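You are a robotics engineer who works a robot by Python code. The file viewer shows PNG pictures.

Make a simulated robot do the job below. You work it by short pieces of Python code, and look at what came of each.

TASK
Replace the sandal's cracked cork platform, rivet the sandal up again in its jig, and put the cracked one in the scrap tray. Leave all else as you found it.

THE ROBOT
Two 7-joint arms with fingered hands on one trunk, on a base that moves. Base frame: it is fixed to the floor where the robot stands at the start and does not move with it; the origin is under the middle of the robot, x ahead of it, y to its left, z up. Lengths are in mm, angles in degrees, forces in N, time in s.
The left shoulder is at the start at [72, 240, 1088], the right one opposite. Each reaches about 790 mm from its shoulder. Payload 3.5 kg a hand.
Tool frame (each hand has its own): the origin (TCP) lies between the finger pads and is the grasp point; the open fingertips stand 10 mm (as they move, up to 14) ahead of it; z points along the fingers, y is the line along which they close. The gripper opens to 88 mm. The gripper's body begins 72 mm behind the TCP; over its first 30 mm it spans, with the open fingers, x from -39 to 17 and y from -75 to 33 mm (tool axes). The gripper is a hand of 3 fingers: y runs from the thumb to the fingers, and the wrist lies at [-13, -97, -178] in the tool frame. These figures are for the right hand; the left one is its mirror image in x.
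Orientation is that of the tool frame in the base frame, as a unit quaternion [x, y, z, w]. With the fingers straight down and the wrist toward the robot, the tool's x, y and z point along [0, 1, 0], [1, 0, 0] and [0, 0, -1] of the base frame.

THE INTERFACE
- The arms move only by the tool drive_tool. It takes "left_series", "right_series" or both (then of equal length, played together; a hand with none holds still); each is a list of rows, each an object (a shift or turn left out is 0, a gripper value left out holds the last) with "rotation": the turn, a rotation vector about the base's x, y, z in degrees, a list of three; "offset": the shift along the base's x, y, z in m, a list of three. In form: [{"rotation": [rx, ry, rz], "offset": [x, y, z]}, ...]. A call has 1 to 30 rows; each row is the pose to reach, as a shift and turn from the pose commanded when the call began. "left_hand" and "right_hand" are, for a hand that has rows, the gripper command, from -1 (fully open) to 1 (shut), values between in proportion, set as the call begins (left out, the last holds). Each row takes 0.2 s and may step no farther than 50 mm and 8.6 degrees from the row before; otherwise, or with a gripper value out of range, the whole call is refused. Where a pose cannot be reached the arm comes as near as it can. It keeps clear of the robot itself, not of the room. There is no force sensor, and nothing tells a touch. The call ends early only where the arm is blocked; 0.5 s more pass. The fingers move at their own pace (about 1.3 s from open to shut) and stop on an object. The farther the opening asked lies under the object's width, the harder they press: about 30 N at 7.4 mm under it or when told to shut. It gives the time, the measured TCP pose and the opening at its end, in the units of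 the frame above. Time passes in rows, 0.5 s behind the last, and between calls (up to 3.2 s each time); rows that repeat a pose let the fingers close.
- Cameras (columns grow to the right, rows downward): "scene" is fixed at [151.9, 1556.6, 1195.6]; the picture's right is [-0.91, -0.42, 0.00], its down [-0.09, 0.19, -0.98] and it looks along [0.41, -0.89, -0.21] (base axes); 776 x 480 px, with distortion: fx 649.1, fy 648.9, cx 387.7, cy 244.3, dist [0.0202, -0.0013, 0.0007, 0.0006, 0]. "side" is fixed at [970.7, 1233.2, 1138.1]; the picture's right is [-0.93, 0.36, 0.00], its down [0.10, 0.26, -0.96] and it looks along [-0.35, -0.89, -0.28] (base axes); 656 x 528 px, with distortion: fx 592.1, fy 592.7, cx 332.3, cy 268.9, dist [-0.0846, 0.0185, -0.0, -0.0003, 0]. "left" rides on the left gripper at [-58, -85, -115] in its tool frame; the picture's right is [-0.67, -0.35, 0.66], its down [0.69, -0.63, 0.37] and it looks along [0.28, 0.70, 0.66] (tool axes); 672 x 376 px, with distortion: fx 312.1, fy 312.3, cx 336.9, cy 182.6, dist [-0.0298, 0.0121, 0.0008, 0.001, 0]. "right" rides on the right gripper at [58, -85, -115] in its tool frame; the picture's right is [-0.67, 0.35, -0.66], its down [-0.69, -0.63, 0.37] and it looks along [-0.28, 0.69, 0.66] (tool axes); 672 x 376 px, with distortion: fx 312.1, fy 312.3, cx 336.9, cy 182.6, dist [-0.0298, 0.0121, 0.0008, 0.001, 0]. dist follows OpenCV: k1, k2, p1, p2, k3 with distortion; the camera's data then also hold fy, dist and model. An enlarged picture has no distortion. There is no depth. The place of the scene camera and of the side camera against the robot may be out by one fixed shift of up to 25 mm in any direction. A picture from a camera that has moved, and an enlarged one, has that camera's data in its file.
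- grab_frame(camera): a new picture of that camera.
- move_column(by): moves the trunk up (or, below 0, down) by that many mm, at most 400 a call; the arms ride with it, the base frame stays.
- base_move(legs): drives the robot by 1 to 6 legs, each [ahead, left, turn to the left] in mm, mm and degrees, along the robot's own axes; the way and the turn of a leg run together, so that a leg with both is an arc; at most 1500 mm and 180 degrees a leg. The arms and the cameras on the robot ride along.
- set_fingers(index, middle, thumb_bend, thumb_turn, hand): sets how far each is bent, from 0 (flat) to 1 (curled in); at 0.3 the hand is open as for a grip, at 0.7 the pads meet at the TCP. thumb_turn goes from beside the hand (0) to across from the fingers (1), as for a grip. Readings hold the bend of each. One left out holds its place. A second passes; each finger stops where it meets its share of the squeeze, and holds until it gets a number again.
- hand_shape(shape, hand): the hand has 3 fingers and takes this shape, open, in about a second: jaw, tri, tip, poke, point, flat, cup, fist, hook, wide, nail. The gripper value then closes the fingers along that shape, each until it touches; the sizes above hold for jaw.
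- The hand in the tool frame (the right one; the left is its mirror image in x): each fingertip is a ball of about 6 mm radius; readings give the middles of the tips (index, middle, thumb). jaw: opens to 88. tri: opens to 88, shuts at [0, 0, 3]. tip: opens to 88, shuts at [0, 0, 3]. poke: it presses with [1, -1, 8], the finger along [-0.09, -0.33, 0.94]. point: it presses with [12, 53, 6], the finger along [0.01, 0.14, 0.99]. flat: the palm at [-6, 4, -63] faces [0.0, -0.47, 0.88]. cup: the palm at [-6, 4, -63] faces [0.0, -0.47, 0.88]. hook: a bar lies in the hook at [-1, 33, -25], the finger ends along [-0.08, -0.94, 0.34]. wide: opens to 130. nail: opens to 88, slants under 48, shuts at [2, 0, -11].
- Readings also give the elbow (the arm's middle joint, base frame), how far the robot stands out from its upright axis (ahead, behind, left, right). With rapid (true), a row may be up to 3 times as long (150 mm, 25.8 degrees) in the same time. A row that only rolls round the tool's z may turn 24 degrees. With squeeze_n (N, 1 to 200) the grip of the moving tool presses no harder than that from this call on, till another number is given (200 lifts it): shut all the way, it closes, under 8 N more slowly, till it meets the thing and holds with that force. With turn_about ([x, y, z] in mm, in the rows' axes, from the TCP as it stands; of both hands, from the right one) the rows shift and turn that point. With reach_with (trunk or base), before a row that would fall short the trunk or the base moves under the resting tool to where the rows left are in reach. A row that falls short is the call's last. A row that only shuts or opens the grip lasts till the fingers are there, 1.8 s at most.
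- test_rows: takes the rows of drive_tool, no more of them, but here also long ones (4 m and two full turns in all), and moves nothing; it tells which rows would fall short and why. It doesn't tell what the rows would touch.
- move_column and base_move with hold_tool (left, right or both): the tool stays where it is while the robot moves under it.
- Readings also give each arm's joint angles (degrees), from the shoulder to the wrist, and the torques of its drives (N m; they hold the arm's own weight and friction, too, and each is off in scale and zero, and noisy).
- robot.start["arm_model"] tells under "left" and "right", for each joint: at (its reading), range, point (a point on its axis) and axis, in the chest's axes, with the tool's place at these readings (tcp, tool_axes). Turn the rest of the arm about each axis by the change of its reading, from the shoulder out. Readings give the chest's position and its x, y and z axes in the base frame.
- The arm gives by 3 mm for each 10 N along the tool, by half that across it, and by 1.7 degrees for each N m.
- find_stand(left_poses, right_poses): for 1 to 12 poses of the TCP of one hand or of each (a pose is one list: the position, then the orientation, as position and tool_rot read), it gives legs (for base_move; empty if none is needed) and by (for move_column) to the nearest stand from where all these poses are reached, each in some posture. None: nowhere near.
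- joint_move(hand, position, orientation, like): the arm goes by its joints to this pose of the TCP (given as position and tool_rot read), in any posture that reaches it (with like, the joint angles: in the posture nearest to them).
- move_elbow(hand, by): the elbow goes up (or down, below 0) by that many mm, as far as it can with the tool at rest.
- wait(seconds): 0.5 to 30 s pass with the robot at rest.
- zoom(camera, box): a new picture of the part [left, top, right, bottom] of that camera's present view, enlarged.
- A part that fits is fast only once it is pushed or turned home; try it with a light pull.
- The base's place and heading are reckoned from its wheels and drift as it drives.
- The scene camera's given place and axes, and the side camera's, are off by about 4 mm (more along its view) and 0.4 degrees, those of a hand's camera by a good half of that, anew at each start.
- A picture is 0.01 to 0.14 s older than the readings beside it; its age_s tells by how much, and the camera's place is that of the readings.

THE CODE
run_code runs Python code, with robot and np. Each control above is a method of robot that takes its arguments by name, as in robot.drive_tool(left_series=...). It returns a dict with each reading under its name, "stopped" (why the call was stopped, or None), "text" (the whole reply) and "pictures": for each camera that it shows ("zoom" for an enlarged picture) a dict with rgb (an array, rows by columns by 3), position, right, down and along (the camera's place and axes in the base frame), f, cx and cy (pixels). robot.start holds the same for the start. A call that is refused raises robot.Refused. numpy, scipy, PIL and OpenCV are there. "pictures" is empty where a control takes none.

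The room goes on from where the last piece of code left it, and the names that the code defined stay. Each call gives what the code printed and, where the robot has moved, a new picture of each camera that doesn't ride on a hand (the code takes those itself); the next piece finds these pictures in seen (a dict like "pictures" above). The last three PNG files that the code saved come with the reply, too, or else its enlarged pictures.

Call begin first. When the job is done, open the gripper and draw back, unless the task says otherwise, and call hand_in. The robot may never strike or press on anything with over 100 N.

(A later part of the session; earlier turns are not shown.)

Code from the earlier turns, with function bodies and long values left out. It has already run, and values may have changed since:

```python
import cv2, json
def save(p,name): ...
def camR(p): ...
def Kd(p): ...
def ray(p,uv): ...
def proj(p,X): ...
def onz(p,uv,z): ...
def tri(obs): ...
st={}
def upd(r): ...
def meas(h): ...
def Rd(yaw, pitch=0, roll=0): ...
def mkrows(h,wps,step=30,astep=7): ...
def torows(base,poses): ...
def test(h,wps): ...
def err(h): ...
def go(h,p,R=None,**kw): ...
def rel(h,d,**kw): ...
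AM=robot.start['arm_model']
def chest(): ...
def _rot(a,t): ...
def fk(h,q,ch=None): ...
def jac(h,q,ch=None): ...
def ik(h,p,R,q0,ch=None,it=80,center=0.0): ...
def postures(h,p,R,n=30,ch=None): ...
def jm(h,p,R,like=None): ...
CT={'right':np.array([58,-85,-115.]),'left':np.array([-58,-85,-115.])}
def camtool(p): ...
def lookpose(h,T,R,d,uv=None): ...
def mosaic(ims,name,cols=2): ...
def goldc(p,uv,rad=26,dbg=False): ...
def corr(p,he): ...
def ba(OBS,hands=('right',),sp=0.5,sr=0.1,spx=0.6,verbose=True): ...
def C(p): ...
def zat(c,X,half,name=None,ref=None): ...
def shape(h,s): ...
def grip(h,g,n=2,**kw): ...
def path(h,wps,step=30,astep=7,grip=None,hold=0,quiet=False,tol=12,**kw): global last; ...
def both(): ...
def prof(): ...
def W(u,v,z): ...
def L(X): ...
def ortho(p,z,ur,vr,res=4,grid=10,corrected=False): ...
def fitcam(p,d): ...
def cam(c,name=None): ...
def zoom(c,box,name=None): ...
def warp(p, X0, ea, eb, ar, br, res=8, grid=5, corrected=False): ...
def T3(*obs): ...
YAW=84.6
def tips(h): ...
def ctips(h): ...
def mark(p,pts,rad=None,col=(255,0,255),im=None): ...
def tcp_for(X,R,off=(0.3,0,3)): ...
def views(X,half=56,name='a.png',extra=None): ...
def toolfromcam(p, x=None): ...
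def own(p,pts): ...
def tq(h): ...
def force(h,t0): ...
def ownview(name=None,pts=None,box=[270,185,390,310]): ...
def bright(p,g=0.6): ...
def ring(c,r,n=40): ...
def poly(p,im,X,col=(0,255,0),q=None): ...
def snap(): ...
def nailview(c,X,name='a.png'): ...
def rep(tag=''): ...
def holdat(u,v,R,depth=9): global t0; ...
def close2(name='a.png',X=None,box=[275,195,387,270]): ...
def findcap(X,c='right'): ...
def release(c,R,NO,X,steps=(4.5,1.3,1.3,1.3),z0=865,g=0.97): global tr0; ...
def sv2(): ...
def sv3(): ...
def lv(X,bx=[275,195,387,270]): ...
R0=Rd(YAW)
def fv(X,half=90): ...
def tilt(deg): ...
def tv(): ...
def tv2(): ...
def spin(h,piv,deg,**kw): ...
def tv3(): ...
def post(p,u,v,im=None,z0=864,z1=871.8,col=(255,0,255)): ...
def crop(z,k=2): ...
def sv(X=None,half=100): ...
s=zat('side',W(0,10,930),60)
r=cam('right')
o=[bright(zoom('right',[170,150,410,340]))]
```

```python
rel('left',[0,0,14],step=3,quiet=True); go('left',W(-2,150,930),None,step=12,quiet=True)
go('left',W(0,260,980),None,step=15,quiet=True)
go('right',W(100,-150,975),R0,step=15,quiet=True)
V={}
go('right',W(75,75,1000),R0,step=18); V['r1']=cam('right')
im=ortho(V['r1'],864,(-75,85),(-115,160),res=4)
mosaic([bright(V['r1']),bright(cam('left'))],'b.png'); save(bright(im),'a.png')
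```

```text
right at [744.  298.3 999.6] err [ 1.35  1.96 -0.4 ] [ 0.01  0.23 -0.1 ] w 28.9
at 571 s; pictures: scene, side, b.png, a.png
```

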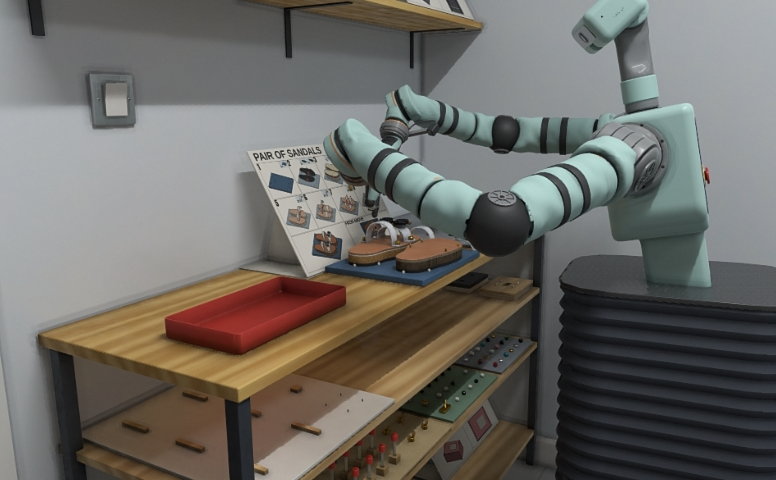

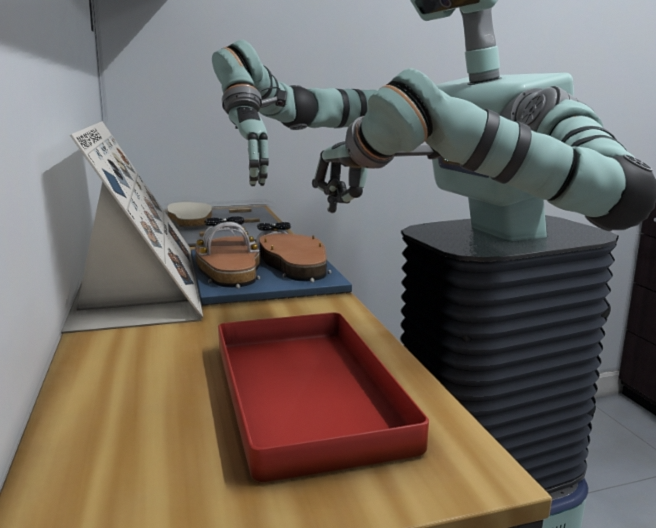

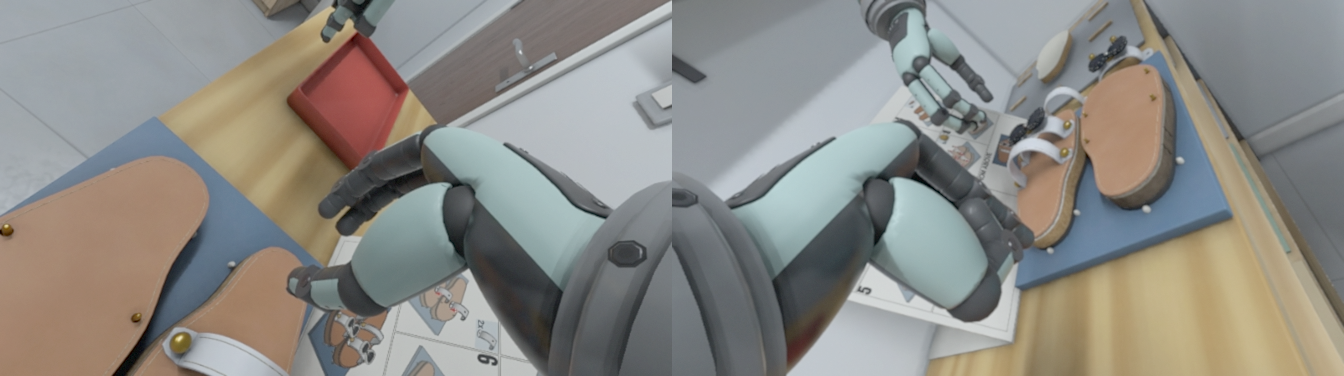

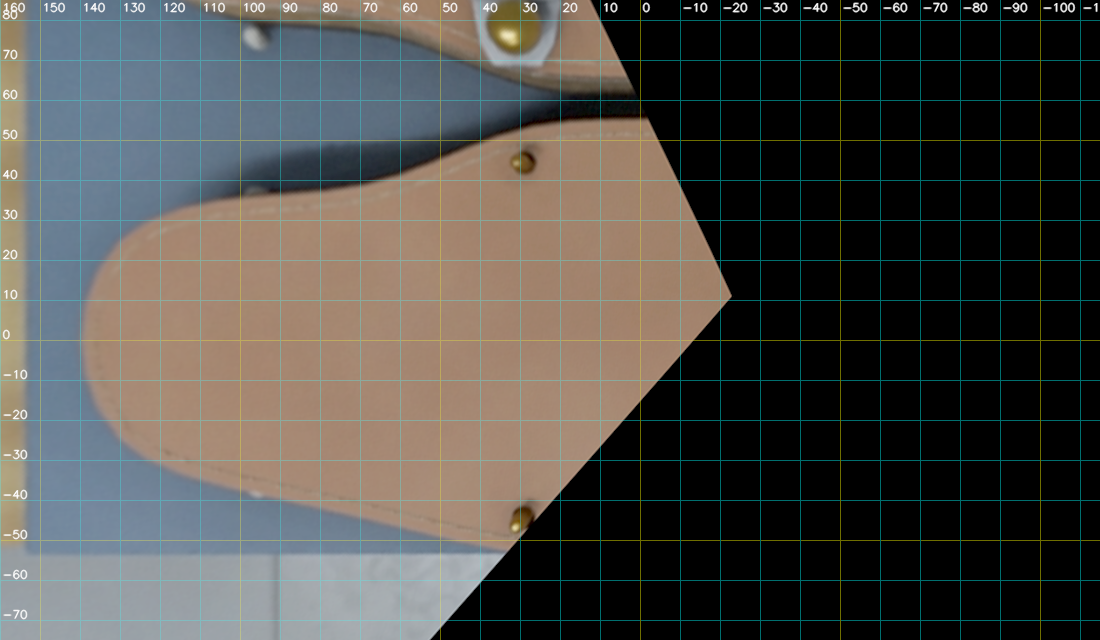

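```python
go('right',W(60,-30,1010),R0,step=18); V['r2']=cam('right')
im=ortho(V['r2'],864,(-75,85),(-115,160),res=4)
s=zat('side',W(0,100,855),40)
l=zat('left',W(-20,120,855),56)
save(bright(im),'a.png'); mosaic([bright(s),bright(l)],'b.png')
```

```text
right at [ 718.2  194.  1008.5] err [ 0.36  0.78 -1.5 ] [-0.11  0.12 -0.1 ] w 28.9
at 574 s; pictures: scene, side, a.png, b.png
```

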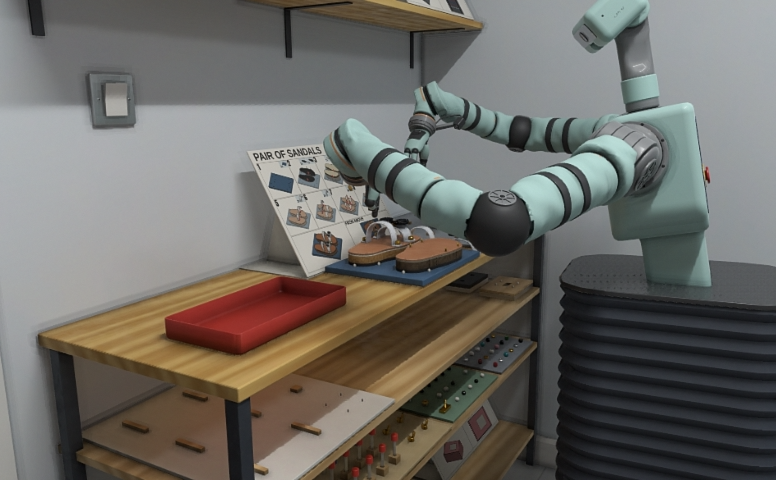

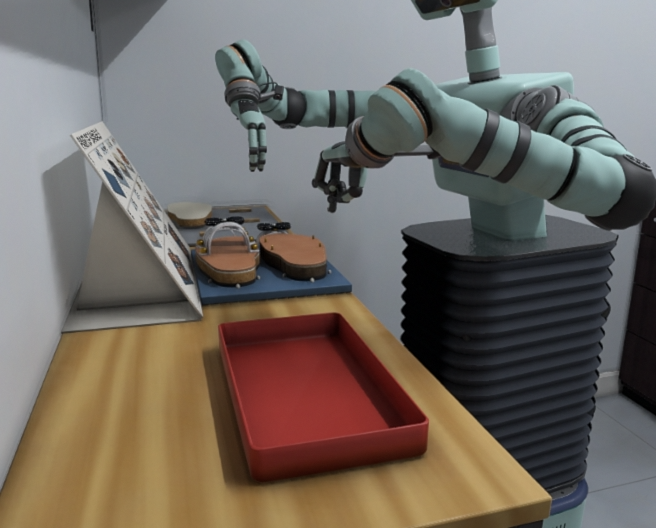

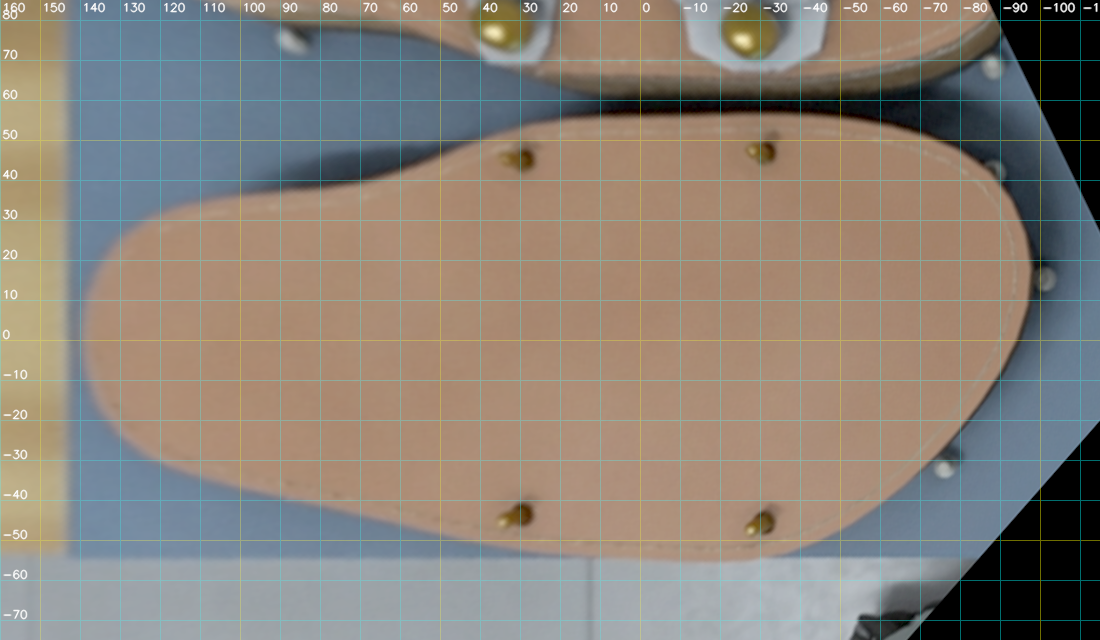

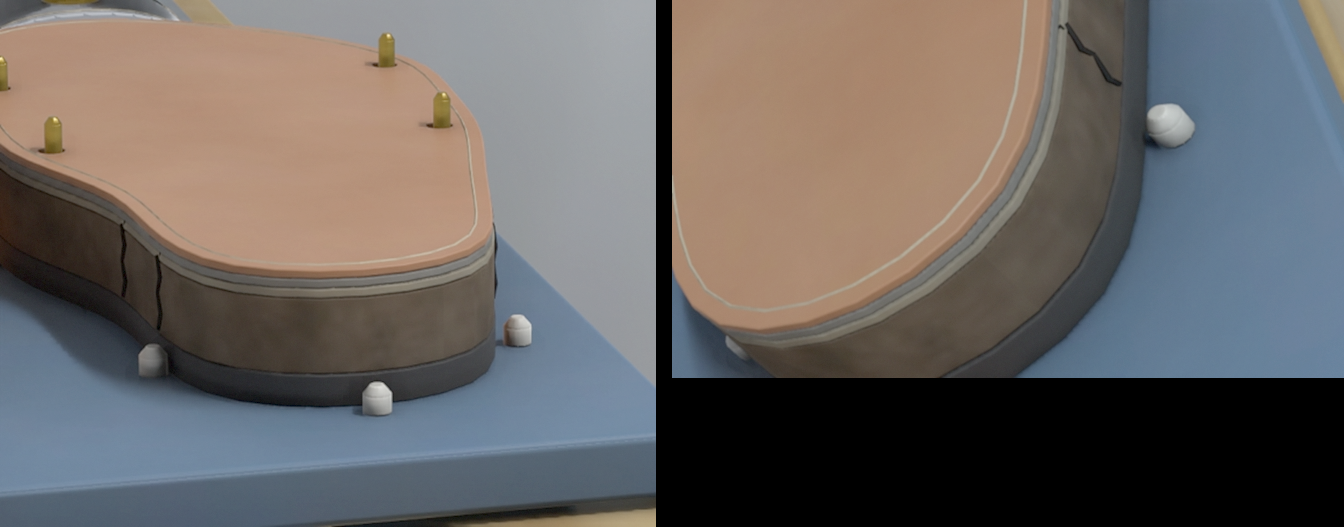

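```python
im=ortho(V['r2'],864,(-75,85),(-115,160),res=4,grid=0)
f=im.astype(float); m=((f[...,0]>1.25*f[...,2])&(f[...,0]>60)).astype(np.uint8)
m[:int((85-60)*4)]=0; m[:,:int((160-143)*4)]=0
m=cv2.morphologyEx(m,cv2.MORPH_CLOSE,np.ones((9,9),np.uint8))
cs,_=cv2.findContours(m,cv2.RETR_EXTERNAL,cv2.CHAIN_APPROX_NONE); c=max(cs,key=cv2.contourArea)[:,0,:]
OUT=np.c_[85-c[:,1]/4,160-c[:,0]/4]
M=cv2.moments(c); print('area',M['m00']/16,'centroid',85-M['m01']/M['m00']/4,160-M['m10']/M['m00']/4)
for v in range(-30,111,10):
    k=np.abs(OUT[:,1]-v)<0.3; print(v,OUT[k,0].min(),OUT[k,0].max())
print(st['right_joint angles'],st['left_joint angles'])
```

```text
area 20443.40625 centroid 1.9009153572846316 14.971062007055053
-30 -54.25 56.5
-20 -55.25 56.25
-10 -55.0 56.0
0 -54.5 56.0
10 -54.0 55.75
20 -53.0 55.0
30 -52.0 53.25
40 -50.25 50.25
50 -48.0 46.25
60 -45.5 42.25
70 -43.0 39.5
80 -40.75 38.0
90 -38.5 37.5
100 -36.25 36.0
110 -33.5 34.25
[92.4, 41.7, -52.2, 83.3, 127.1, -88.3, 1.5] [40.7, 71.0, -7.7, 95.5, 144.4, -86.9, -24.6]
at 574 s; pictures: none, as the robot has not moved
```

```python
print(AM['right']['_rg'].T, AM['left']['_rg'].T)
for h,nm,p,yaw in [('right','jig',W(-2,34,863),6.6),('right','rest',W(29,-454,837),6.6),('right','spare',W(164,-454,845),6.6),('left','jig',W(-2,34,853),6.6),('left','tray',np.array([790,690,840.]),6.6),('left','tray',np.array([790,690,840.]),-20)]:
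    for pitch in (0,):
        ps=postures(h,p,Rd(yaw,pitch),n=25); print(h,nm,yaw,pitch)
        for q,mg,el in ps[:3]: print('    ',q.round(0),round(mg,1),el.round(0))
print(test('right',[(W(-2,34,960),Rd(45)),(W(-2,34,960),Rd(6.6)),(W(-2,34,863),Rd(6.6)),(W(-2,34,960),Rd(6.6)),(W(29,-454,960),Rd(6.6)),(W(29,-454,837),Rd(6.6)),(W(164,-454,900),Rd(6.6)),(W(164,-454,845),Rd(6.6))]))
```

```text
[[ -66.  -23. -147.    2. -164. -164. -172.]
 [ 170.  147.  147.  144.  164.  164.  172.]] [[ -66.  -23. -147.    2. -164. -164. -172.]
 [ 170.  147.  147.  144.  164.  164.  172.]]
right jig 6.6 0
     [  93.   26.  -78.  103.   78. -104.  125.] 41.0 [ 568.  -47. 1067.]
     [ 125.   23. -112.  103. -134.   66.  -84.] 29.8 [ 548.   12. 1216.]
     [  70.   15.  -53.  102.  157.  128. -157.] 6.9 [527. -29. 944.]
right rest 6.6 0
     [  7.  71.   6. 112.  82. -72.  36.] 32.1 [ 276. -326.  989.]
     [ 43. 104. -55. 114.  77. -32.  45.] 30.0 [ 312. -331. 1151.]
     [  61.  105.  -76.  115. -120.   30. -149.] 23.2 [ 317. -329. 1160.]
right spare 6.6 0
     [ 40.  54.  -2.  80.  79. -85.  23.] 64.2 [ 409. -262.  949.]
     [ 50.  75. -39.  81.  92. -58.  25.] 63.5 [ 403. -302. 1044.]
     [  78.    5.   83.   81.   10. -109.  -32.] 28.0 [541. -20. 971.]
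left jig 6.6 0
     [  87.   45.  -79.  119.   79. -109.  136.] 25.3 [ 546.  548. 1070.]
     [ 120.   41. -116.  118. -146.   75.  -78.] 18.1 [ 547.  486. 1213.]
     [  37.   -8.  -17.  117.   33. -140.   78.] 15.1 [390. 368. 827.]
left tray 6.6 0
     [ 50.  73. -36.  73.  86. -60.  33.] 71.0 [ 405.  697. 1036.]
     [ 42.  49.   7.  72.  67. -87.  26.] 70.4 [421. 643. 938.]
     [ 62.  80. -59.  74.  92. -49.  34.] 67.2 [ 411.  700. 1078.]
left tray -20 0
     [ 47.  56.  -2.  59.  93. -84.  -8.] 57.1 [430. 659. 974.]
     [ 86.  21. 101.  60. 110. 104.  61.] 44.1 [ 556.  488. 1030.]
     [  75.   21.   81.   60.   20. -112.  -38.] 43.9 [538. 503. 983.]
every row is in reach
right fingertips at the last pose, as now bent (base frame): [[802.0, -231.0, 842.0], [804.0, -245.0, 842.0], [760.0, -241.0, 842.0]]
at 574 s; pictures: scene, side
```

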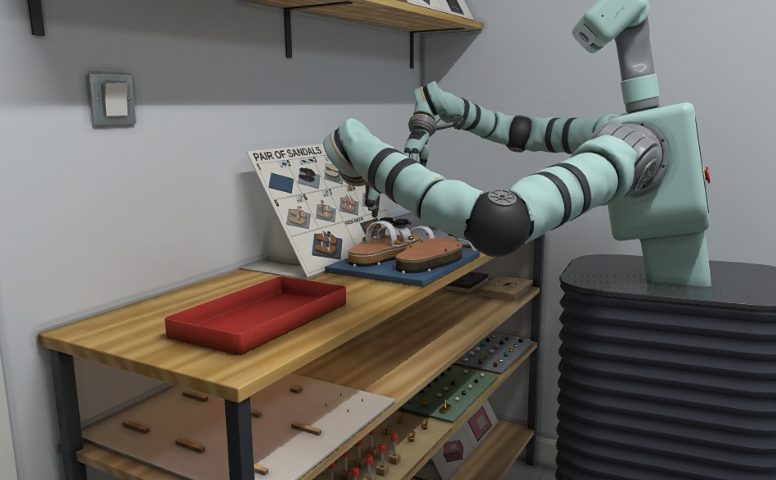

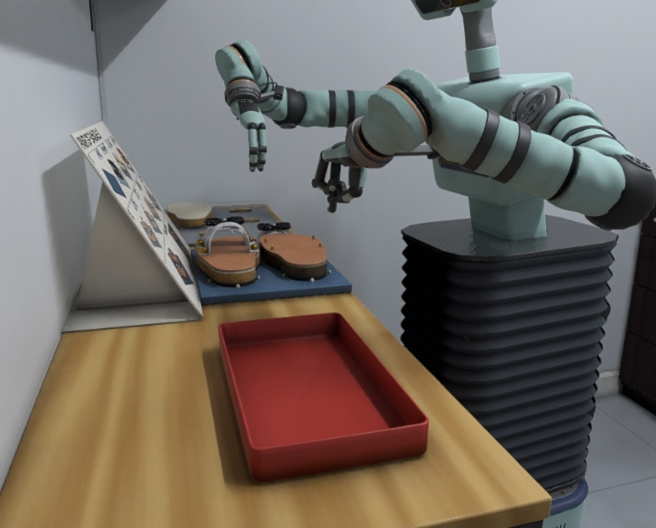

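```python
RI=Rd(6.6)
go('right',W(-2,34,975),RI,step=15,astep=6)
shape('right','wide')
for g in (-0.85,-0.7,-0.55,-0.4,-0.7): grip('right',g,n=3,squeeze_n=5)
s=zat('side',W(0,34,940),100)
mosaic([bright(s),bright(cam('left')),bright(cam('right'))],'a.png'); print(st['right_joint angles'])
```

```text
right at [662.1 262.8 975.5] err [-0.03  0.03  0.5 ] [ 0.01 -0.16 -0.11] w 28.9
wide [[5.0, 68.9, -12.3], [-10.0, 70.4, -9.6], [-0.2, -69.3, -12.0]] 128.3 [0.14, 0.16, 0.0, 1.0]
right grip -0.85 w 121.1 [[5.6, 66.0, -8.5], [-10.2, 67.7, -6.5], [0.0, -65.9, -8.7]] [0.17, 0.19, 0.0, 1.0]
right grip -0.7 w 111.7 [[4.4, 60.7, -5.4], [-9.7, 61.1, -3.2], [0.5, -62.9, -4.5]] [0.22, 0.23, 0.0, 1.0]
right grip -0.55 w 100.5 [[5.4, 56.0, -1.5], [-8.1, 57.0, -0.5], [-0.5, -56.5, -2.5]] [0.26, 0.25, 0.05, 0.99]
right grip -0.4 w 89.2 [[5.3, 49.3, 1.1], [-9.2, 50.7, 2.8], [-0.2, -51.8, -0.3]] [0.3, 0.29, 0.36, 0.97]
right grip -0.7 w 109.4 [[5.2, 60.4, -4.2], [-9.5, 61.5, -3.2], [0.3, -60.9, -5.0]] [0.22, 0.23, 0.0, 1.0]
[113.9, 32.9, -80.9, 104.8, 96.4, -99.1, 123.8]
at 584 s; pictures: scene, side, a.png
```

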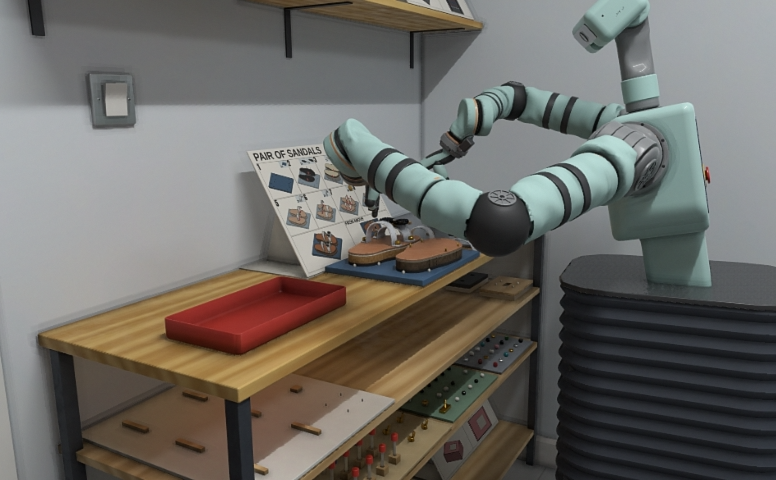

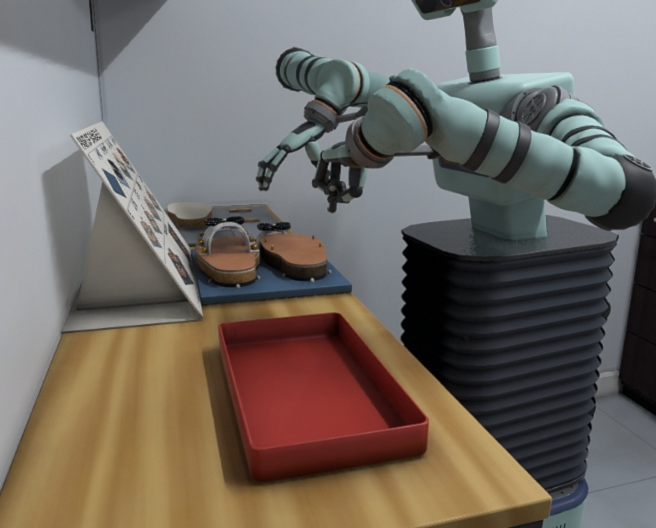

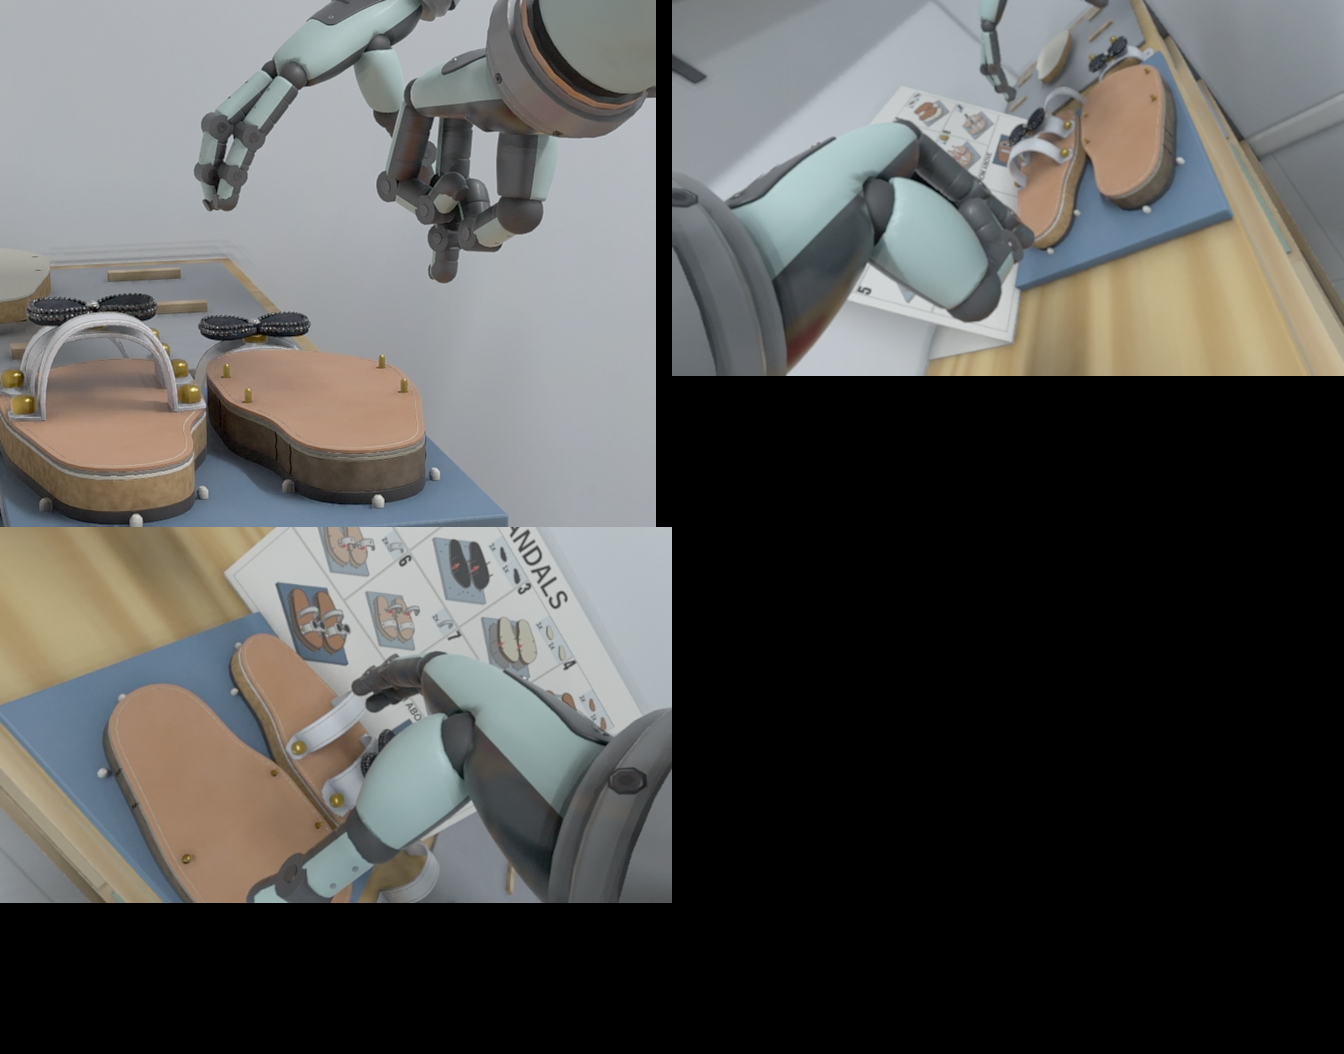

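```python
T=W(-53,24,862)
for yaw,pitch,uv,d in [(-72,-20,(452,140),230),(-72,-20,(400,100),230),(-50,-20,(452,140),230),(-72,-35,(452,140),230),(-90,-30,(400,120),230),(-90,-30,(340,80),230),(-72,-30,(340,80),230),(-60,-30,(340,80),230)]:
    R=Rd(yaw,pitch); p=lookpose('left',T,R,d,uv); print(yaw,pitch,uv,'tcp',L(p).round(0),'cam',L(p+R@CT['left']).round(0),'wrist',L(p+R@np.array([13,-97,-178])).round(0))
```

```text
-72 -20 (452, 140) tcp [-18. 120. 907.] cam [-119.  206.  986.] wrist [ -67.  264. 1041.]
-72 -20 (400, 100) tcp [-31. 136. 867.] cam [-132.  223.  946.] wrist [ -79.  281. 1001.]
-50 -20 (452, 140) tcp [-57. 126. 907.] cam [-183.  168.  986.] wrist [-156.  242. 1041.]
-72 -35 (452, 140) tcp [-22. 128. 886.] cam [-129.  230.  931.] wrist [-82. 300. 976.]
-90 -30 (400, 120) tcp [ -7. 121. 860.] cam [-77. 246. 917.] wrist [-10. 294. 966.]
-90 -30 (340, 80) tcp [-16. 126. 811.] cam [-86. 252. 867.] wrist [-19. 300. 916.]
-72 -30 (340, 80) tcp [-49. 133. 811.] cam [-155.  230.  867.] wrist [-106.  296.  916.]
-60 -30 (340, 80) tcp [-72. 131. 811.] cam [-196.  204.  867.] wrist [-162.  279.  916.]
at 584 s; pictures: none, as the robot has not moved
```

```python
RLV=Rd(-50,-20); pLV=lookpose('left',T,RLV,320,(452,140))
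go('left',pLV,RLV,step=15,astep=5)
# contact plan
e=np.array([np.cos(np.radians(12)),np.sin(np.radians(12))]); n=np.array([-e[1],e[0]])
def edge(c,off,sgn):
    d=OUT-c; a=d@e; b=d@n; k=(np.abs(b-off)<0.4)&(a*sgn>0); return a[k].mean()
c0=np.array([-2.5,36.0]); print('index',edge(c0,5,1),'middle',edge(c0,-9,1),'thumb',edge(c0,0,-1))
go('right',W(c0[0],c0[1],905),RI,step=10); go('right',W(c0[0],c0[1],875),RI,step=5); tr0=tq('right')
def iv():
    return [bright(zat('side',W(0,35,870),56))[90:468],bright(zat('left',W(-53,24,866),56)),bright(zat('right',W(50,45,866),56)),bright(zat('left',W(50,45,866),56))]
mosaic(iv(),'a.png'); print(np.array([L(t) for t in tips('right')]))
```

```text
left at [571.3 420.7 956.2] err [0.06 0.6  0.88] [ 0.03  0.02 -0.22] w 0.0
index 50.203250420254655 middle 52.33915852058837 thumb -51.11644175162898
right at [662.7 265.7 904.9] err [ 0.88  0.89 -0.1 ] [-0.08 -0.09  0.05] w 109.4
right at [661.  264.2 876. ] err [-0.82 -0.61  1.  ] [-0.08 -0.09  0.05] w 109.4
[[ 54.71  53.02 880.27]
 [ 58.86  38.87 879.3 ]
 [-62.89  22.91 880.92]]
at 590 s; pictures: scene, side, a.png
```

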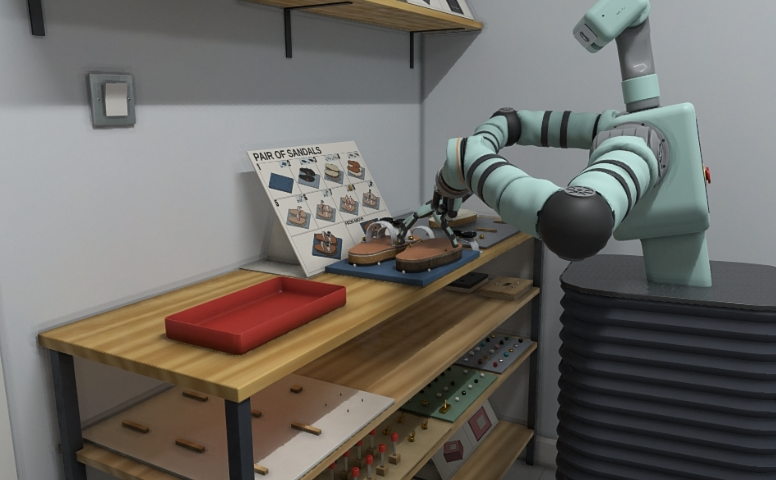

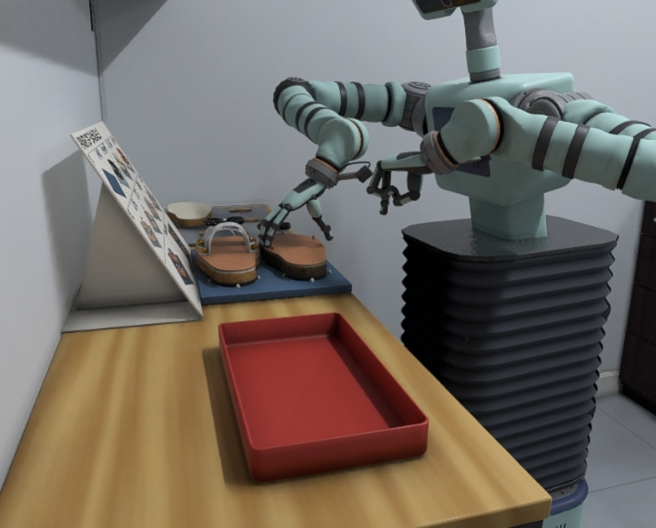

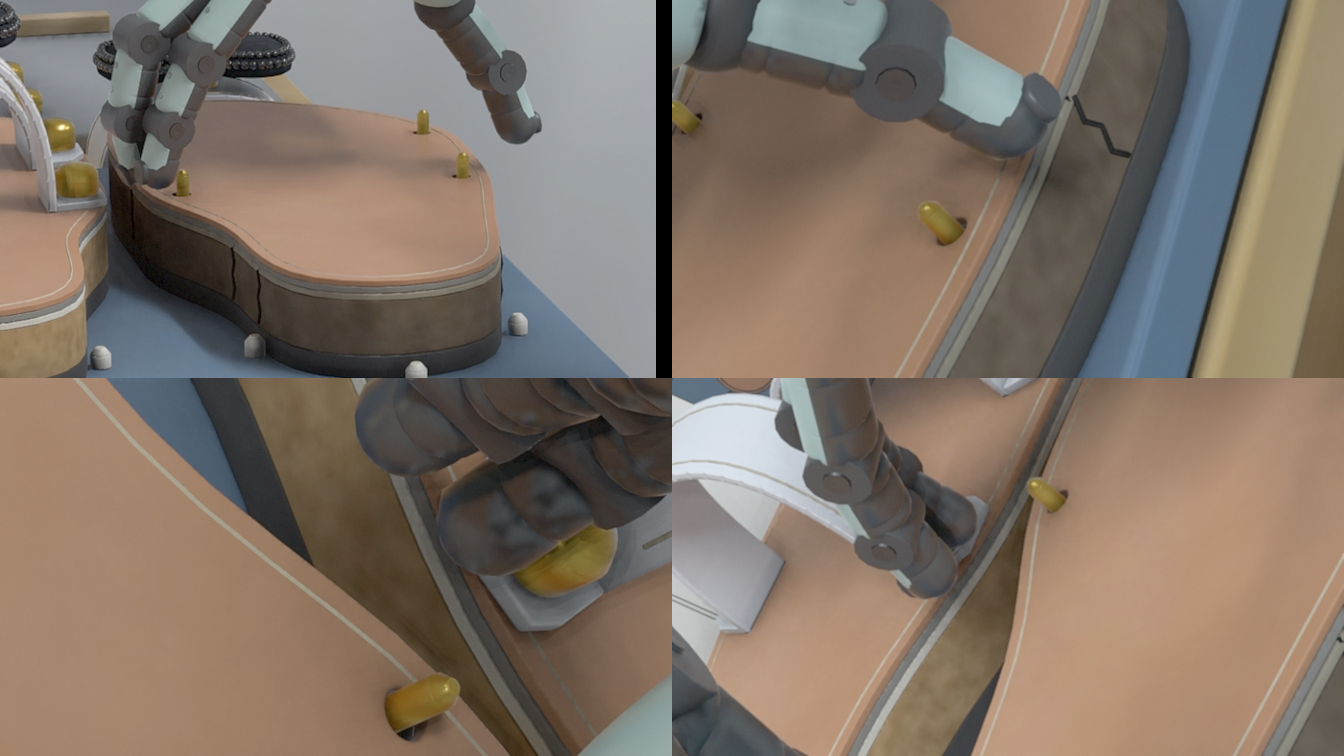

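```python
RI=Rd(6.6,-0.8)
grip('right',-0.64,n=3,squeeze_n=5)
go('right',W(-2.0,36.1,868),RI,step=3); rep(); 
go('right',W(-2.0,36.1,862.8),RI,step=2); rep(); print(np.array([L(t) for t in tips('right')]))
mosaic(iv(),'a.png')
```

```text
right grip -0.64 w 107.5 [[5.1, 55.9, -3.2], [-8.9, 57.7, -1.6], [-0.3, -56.2, -2.3]] [0.27, 0.25, 0.02, 1.0]
right at [662.7 266.1 867.4] err [ 0.37  1.24 -0.6 ] [-0.06  0.31  0.05] w 108.2
 [ -2.   36.1 868. ] [ 0.37  1.24 -0.6 ] 108.2 [ 5.  57.7 -3.1] [ -0.4 -59.7  -4. ] F [ 0.11 -0.42  0.8 ] FL 0.5
right at [662.9 264.9 863.2] err [0.57 0.04 0.4 ] [0.02 0.23 0.05] w 108.2
 [ -2.   36.1 862.8] [0.57 0.04 0.4 ] 108.2 [ 5.  57.7 -3.1] [ -0.4 -59.7  -4. ] F [ 1.32  2.02 -0.6 ] FL 1.1
[[ 53.91  53.12 866.88]
 [ 58.27  39.94 866.38]
 [-59.78  23.33 866.6 ]]
at 593 s; pictures: scene, side, a.png
```

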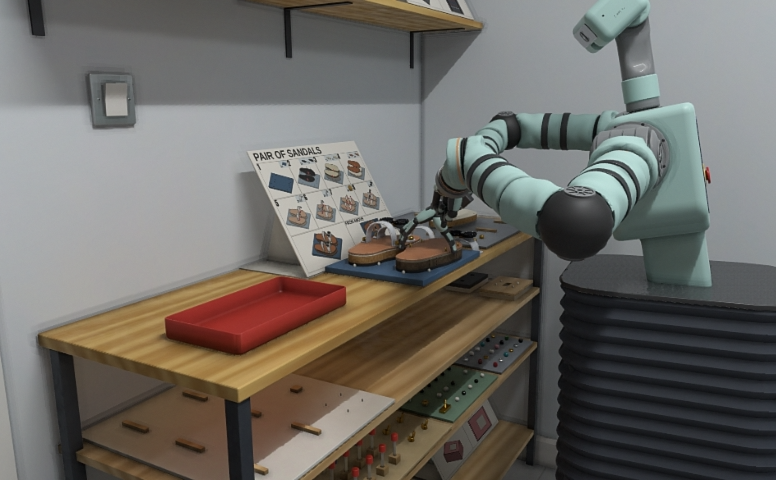

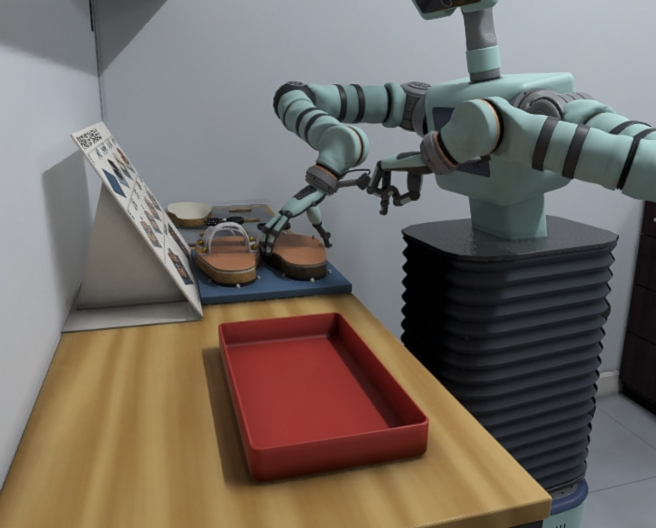

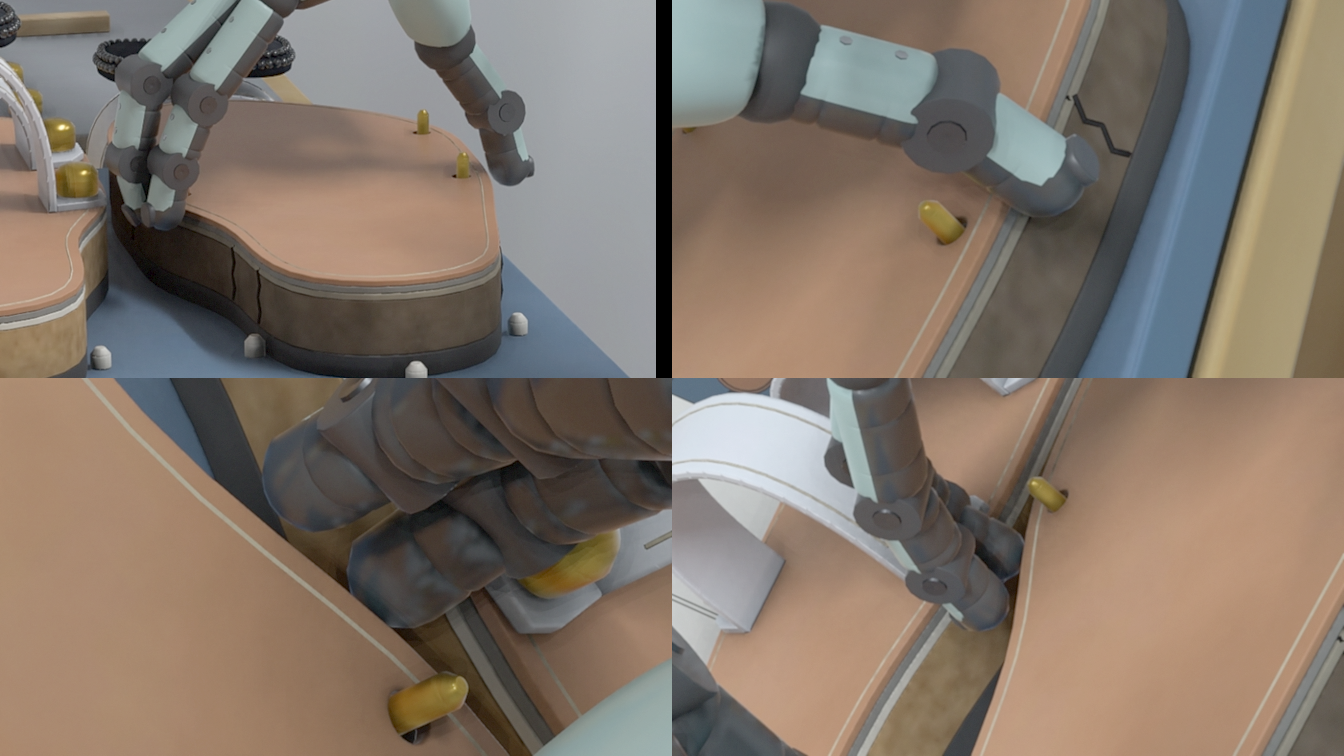

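```python
go('right',W(-2.0,36.1,862.0),RI,step=2)
grip('right',-0.4,n=5,squeeze_n=5); rep(); print(np.array([L(t) for t in tips('right')]))
mosaic(iv(),'a.png')
```

```text
right at [662.9 265.4 861.4] err [ 0.57  0.54 -0.6 ] [-0.06  0.31  0.05] w 108.2
right grip -0.4 w 99.3 [[4.6, 54.2, 0.5], [-9.1, 54.8, -0.3], [0.8, -55.9, -1.8]] [0.27, 0.26, 0.09, 0.98]
 [ -2.   36.1 862. ] [ 0.27  0.74 -0.2 ] 99.3 [ 4.6 54.2  0.5] [  0.8 -55.9  -1.8] F [0.17 1.38 0.66] FL 0.6
[[ 50.25  52.68 861.84]
 [ 53.68  39.4  862.64]
 [-56.65  25.97 863.04]]
at 595 s; pictures: scene, side, a.png
```

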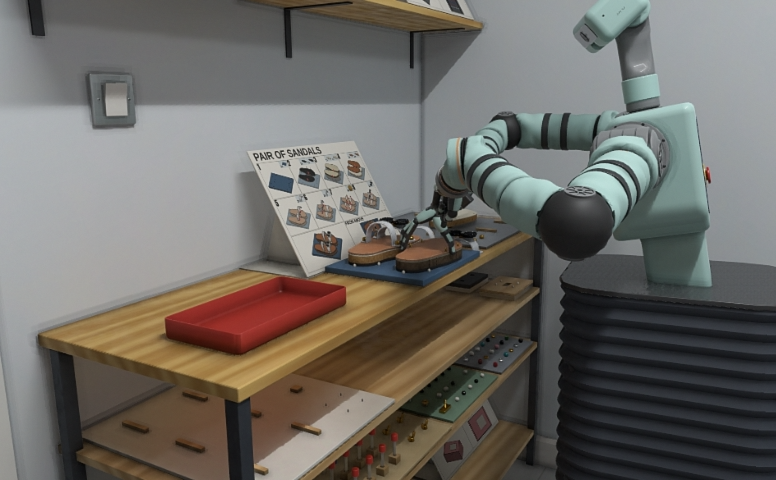

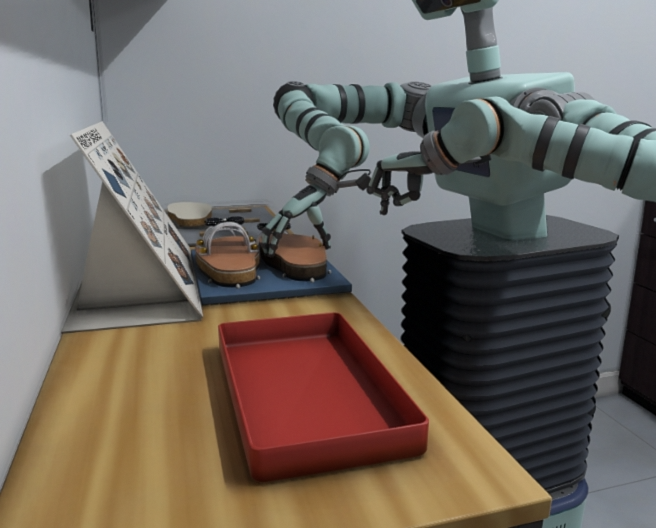

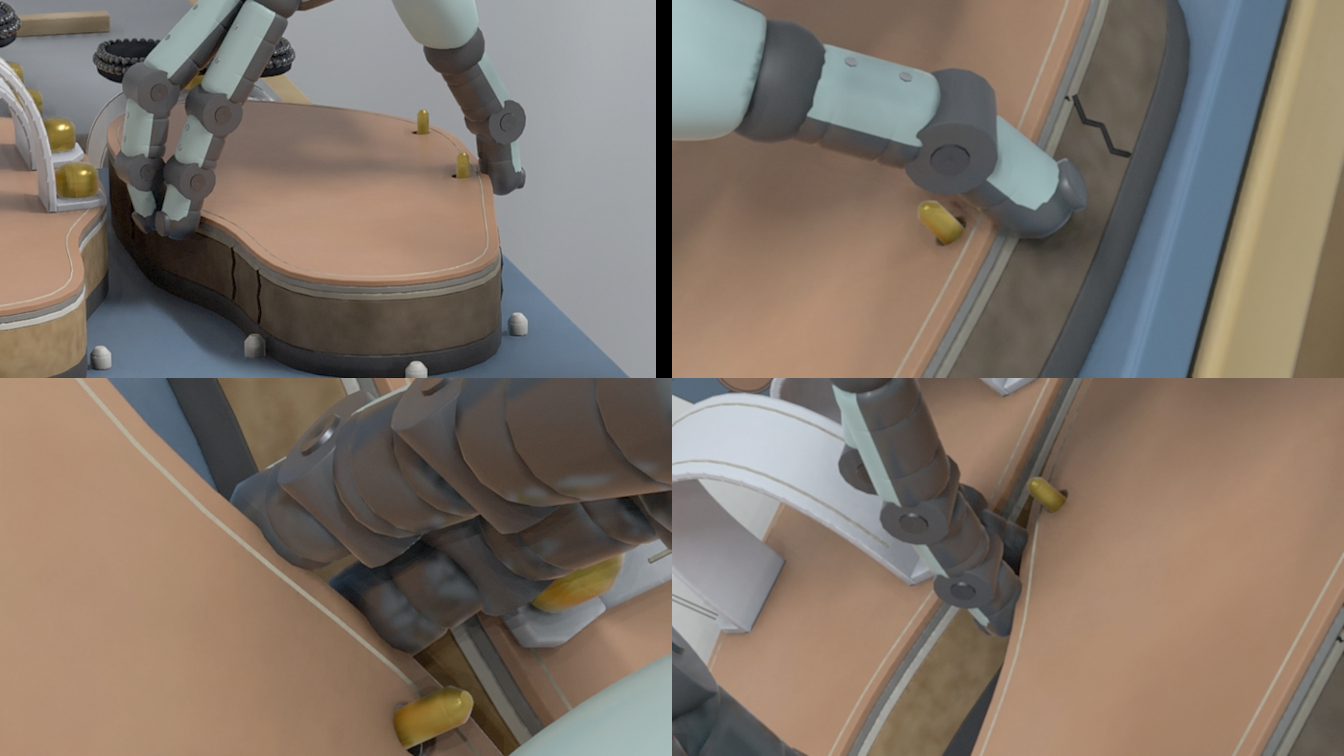

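```python
rel('right',[0,0,3],step=1); rep(); print(np.array([L(t) for t in tips('right')]))
mosaic(iv(),'a.png')
```

```text
right at [662.2 264.9 864.4] err [-0.13  0.04 -0.6 ] [0.02 0.23 0.05] w 99.8
 [ -2.   36.1 865. ] [-0.13  0.04 -0.6 ] 99.8 [ 4.6 54.2  0.5] [  0.8 -55.9  -1.8] F [ 0.97  2.36 -1.56] FL 0.8
[[ 49.91  51.94 864.44]
 [ 53.35  38.67 865.24]
 [-56.99  25.24 865.64]]
at 596 s; pictures: scene, side, a.png
```

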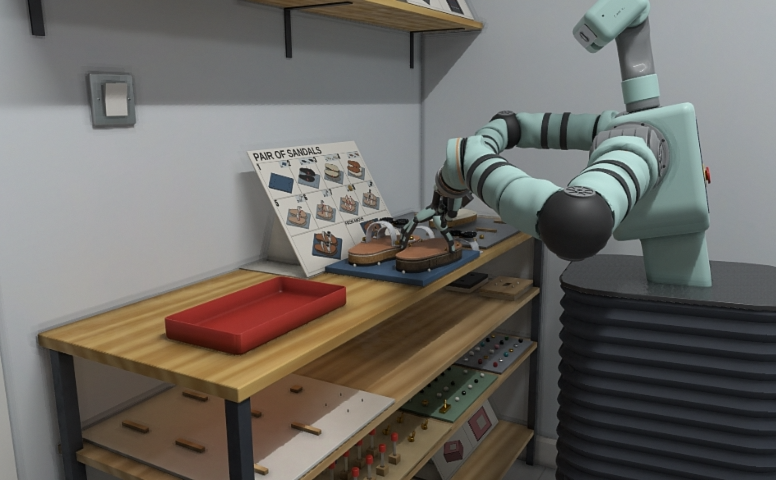

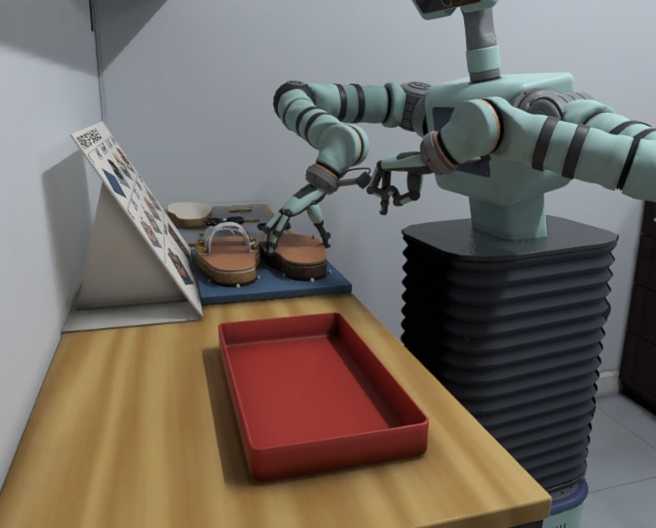

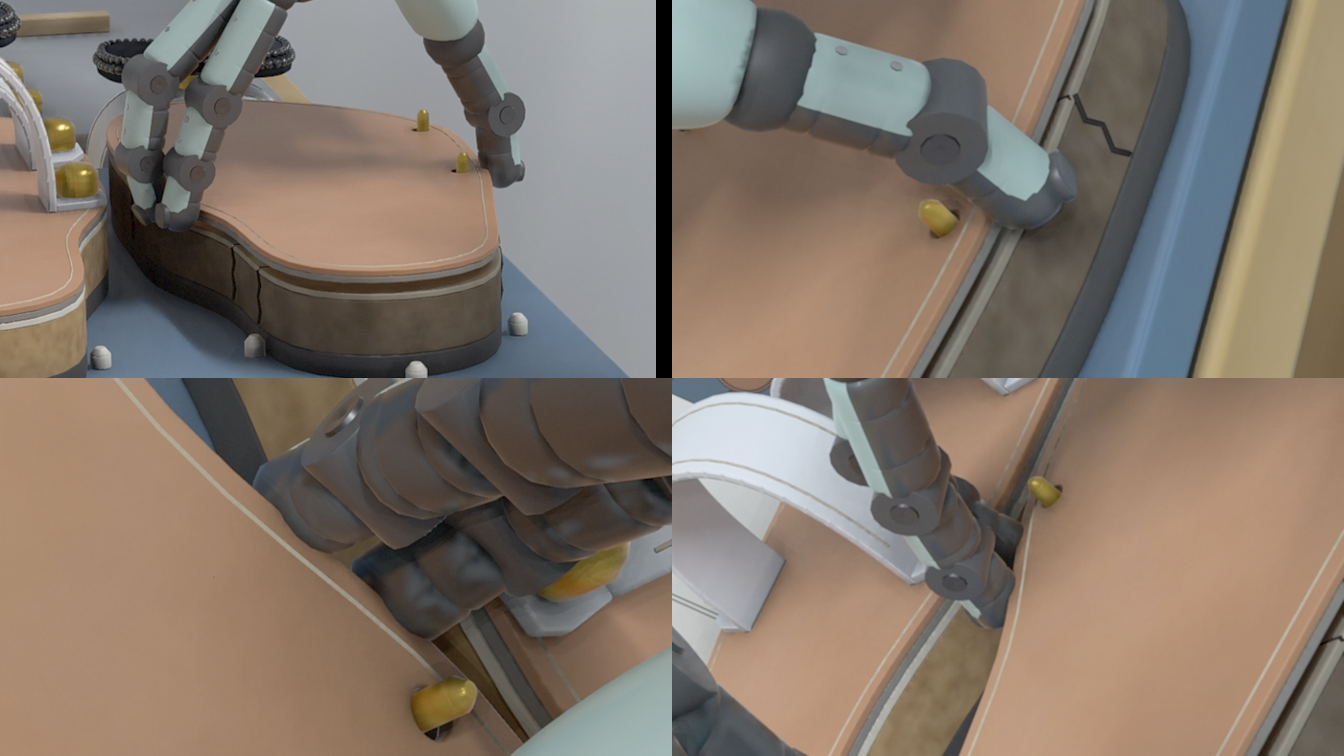

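```python
grip('right',-0.4,n=3,squeeze_n=10); rep()
rel('right',[0,0,4],step=1); rep(); print(np.array([L(t) for t in tips('right')]))
def iv2(): return [bright(zat('side',W(0,35,870),56))[90:468],bright(zat('left',W(-40,10,866),110)),bright(zat('scene',W(0,20,865),56))[20:398],bright(cam('right'))]
mosaic(iv2(),'a.png')
```

```text
right grip -0.4 w 98.3 [[4.6, 54.2, 0.5], [-9.1, 54.8, -0.3], [0.6, -55.7, -2.0]] [0.28, 0.26, 0.13, 0.98]
 [ -2.   36.1 865. ] [0.17 0.64 0.7 ] 98.3 [ 4.6 54.2  0.5] [  0.6 -55.7  -2. ] F [ 1.63  2.26 -1.6 ] FL 1.0
right at [662.7 265.1 870.2] err [0.37 0.24 1.2 ] [-0.07  0.47  0.05] w 95.3
 [ -2.   36.1 869. ] [0.37 0.24 1.2 ] 95.3 [ 5.7 49.8  1.6] [  0.2 -51.6   0.1] F [1.72 2.65 1.75] FL 1.7
[[ 45.87  52.34 868.88]
 [ 51.57  39.04 869.2 ]
 [-52.16  25.8  869.81]]
at 598 s; pictures: scene, side, a.png
```

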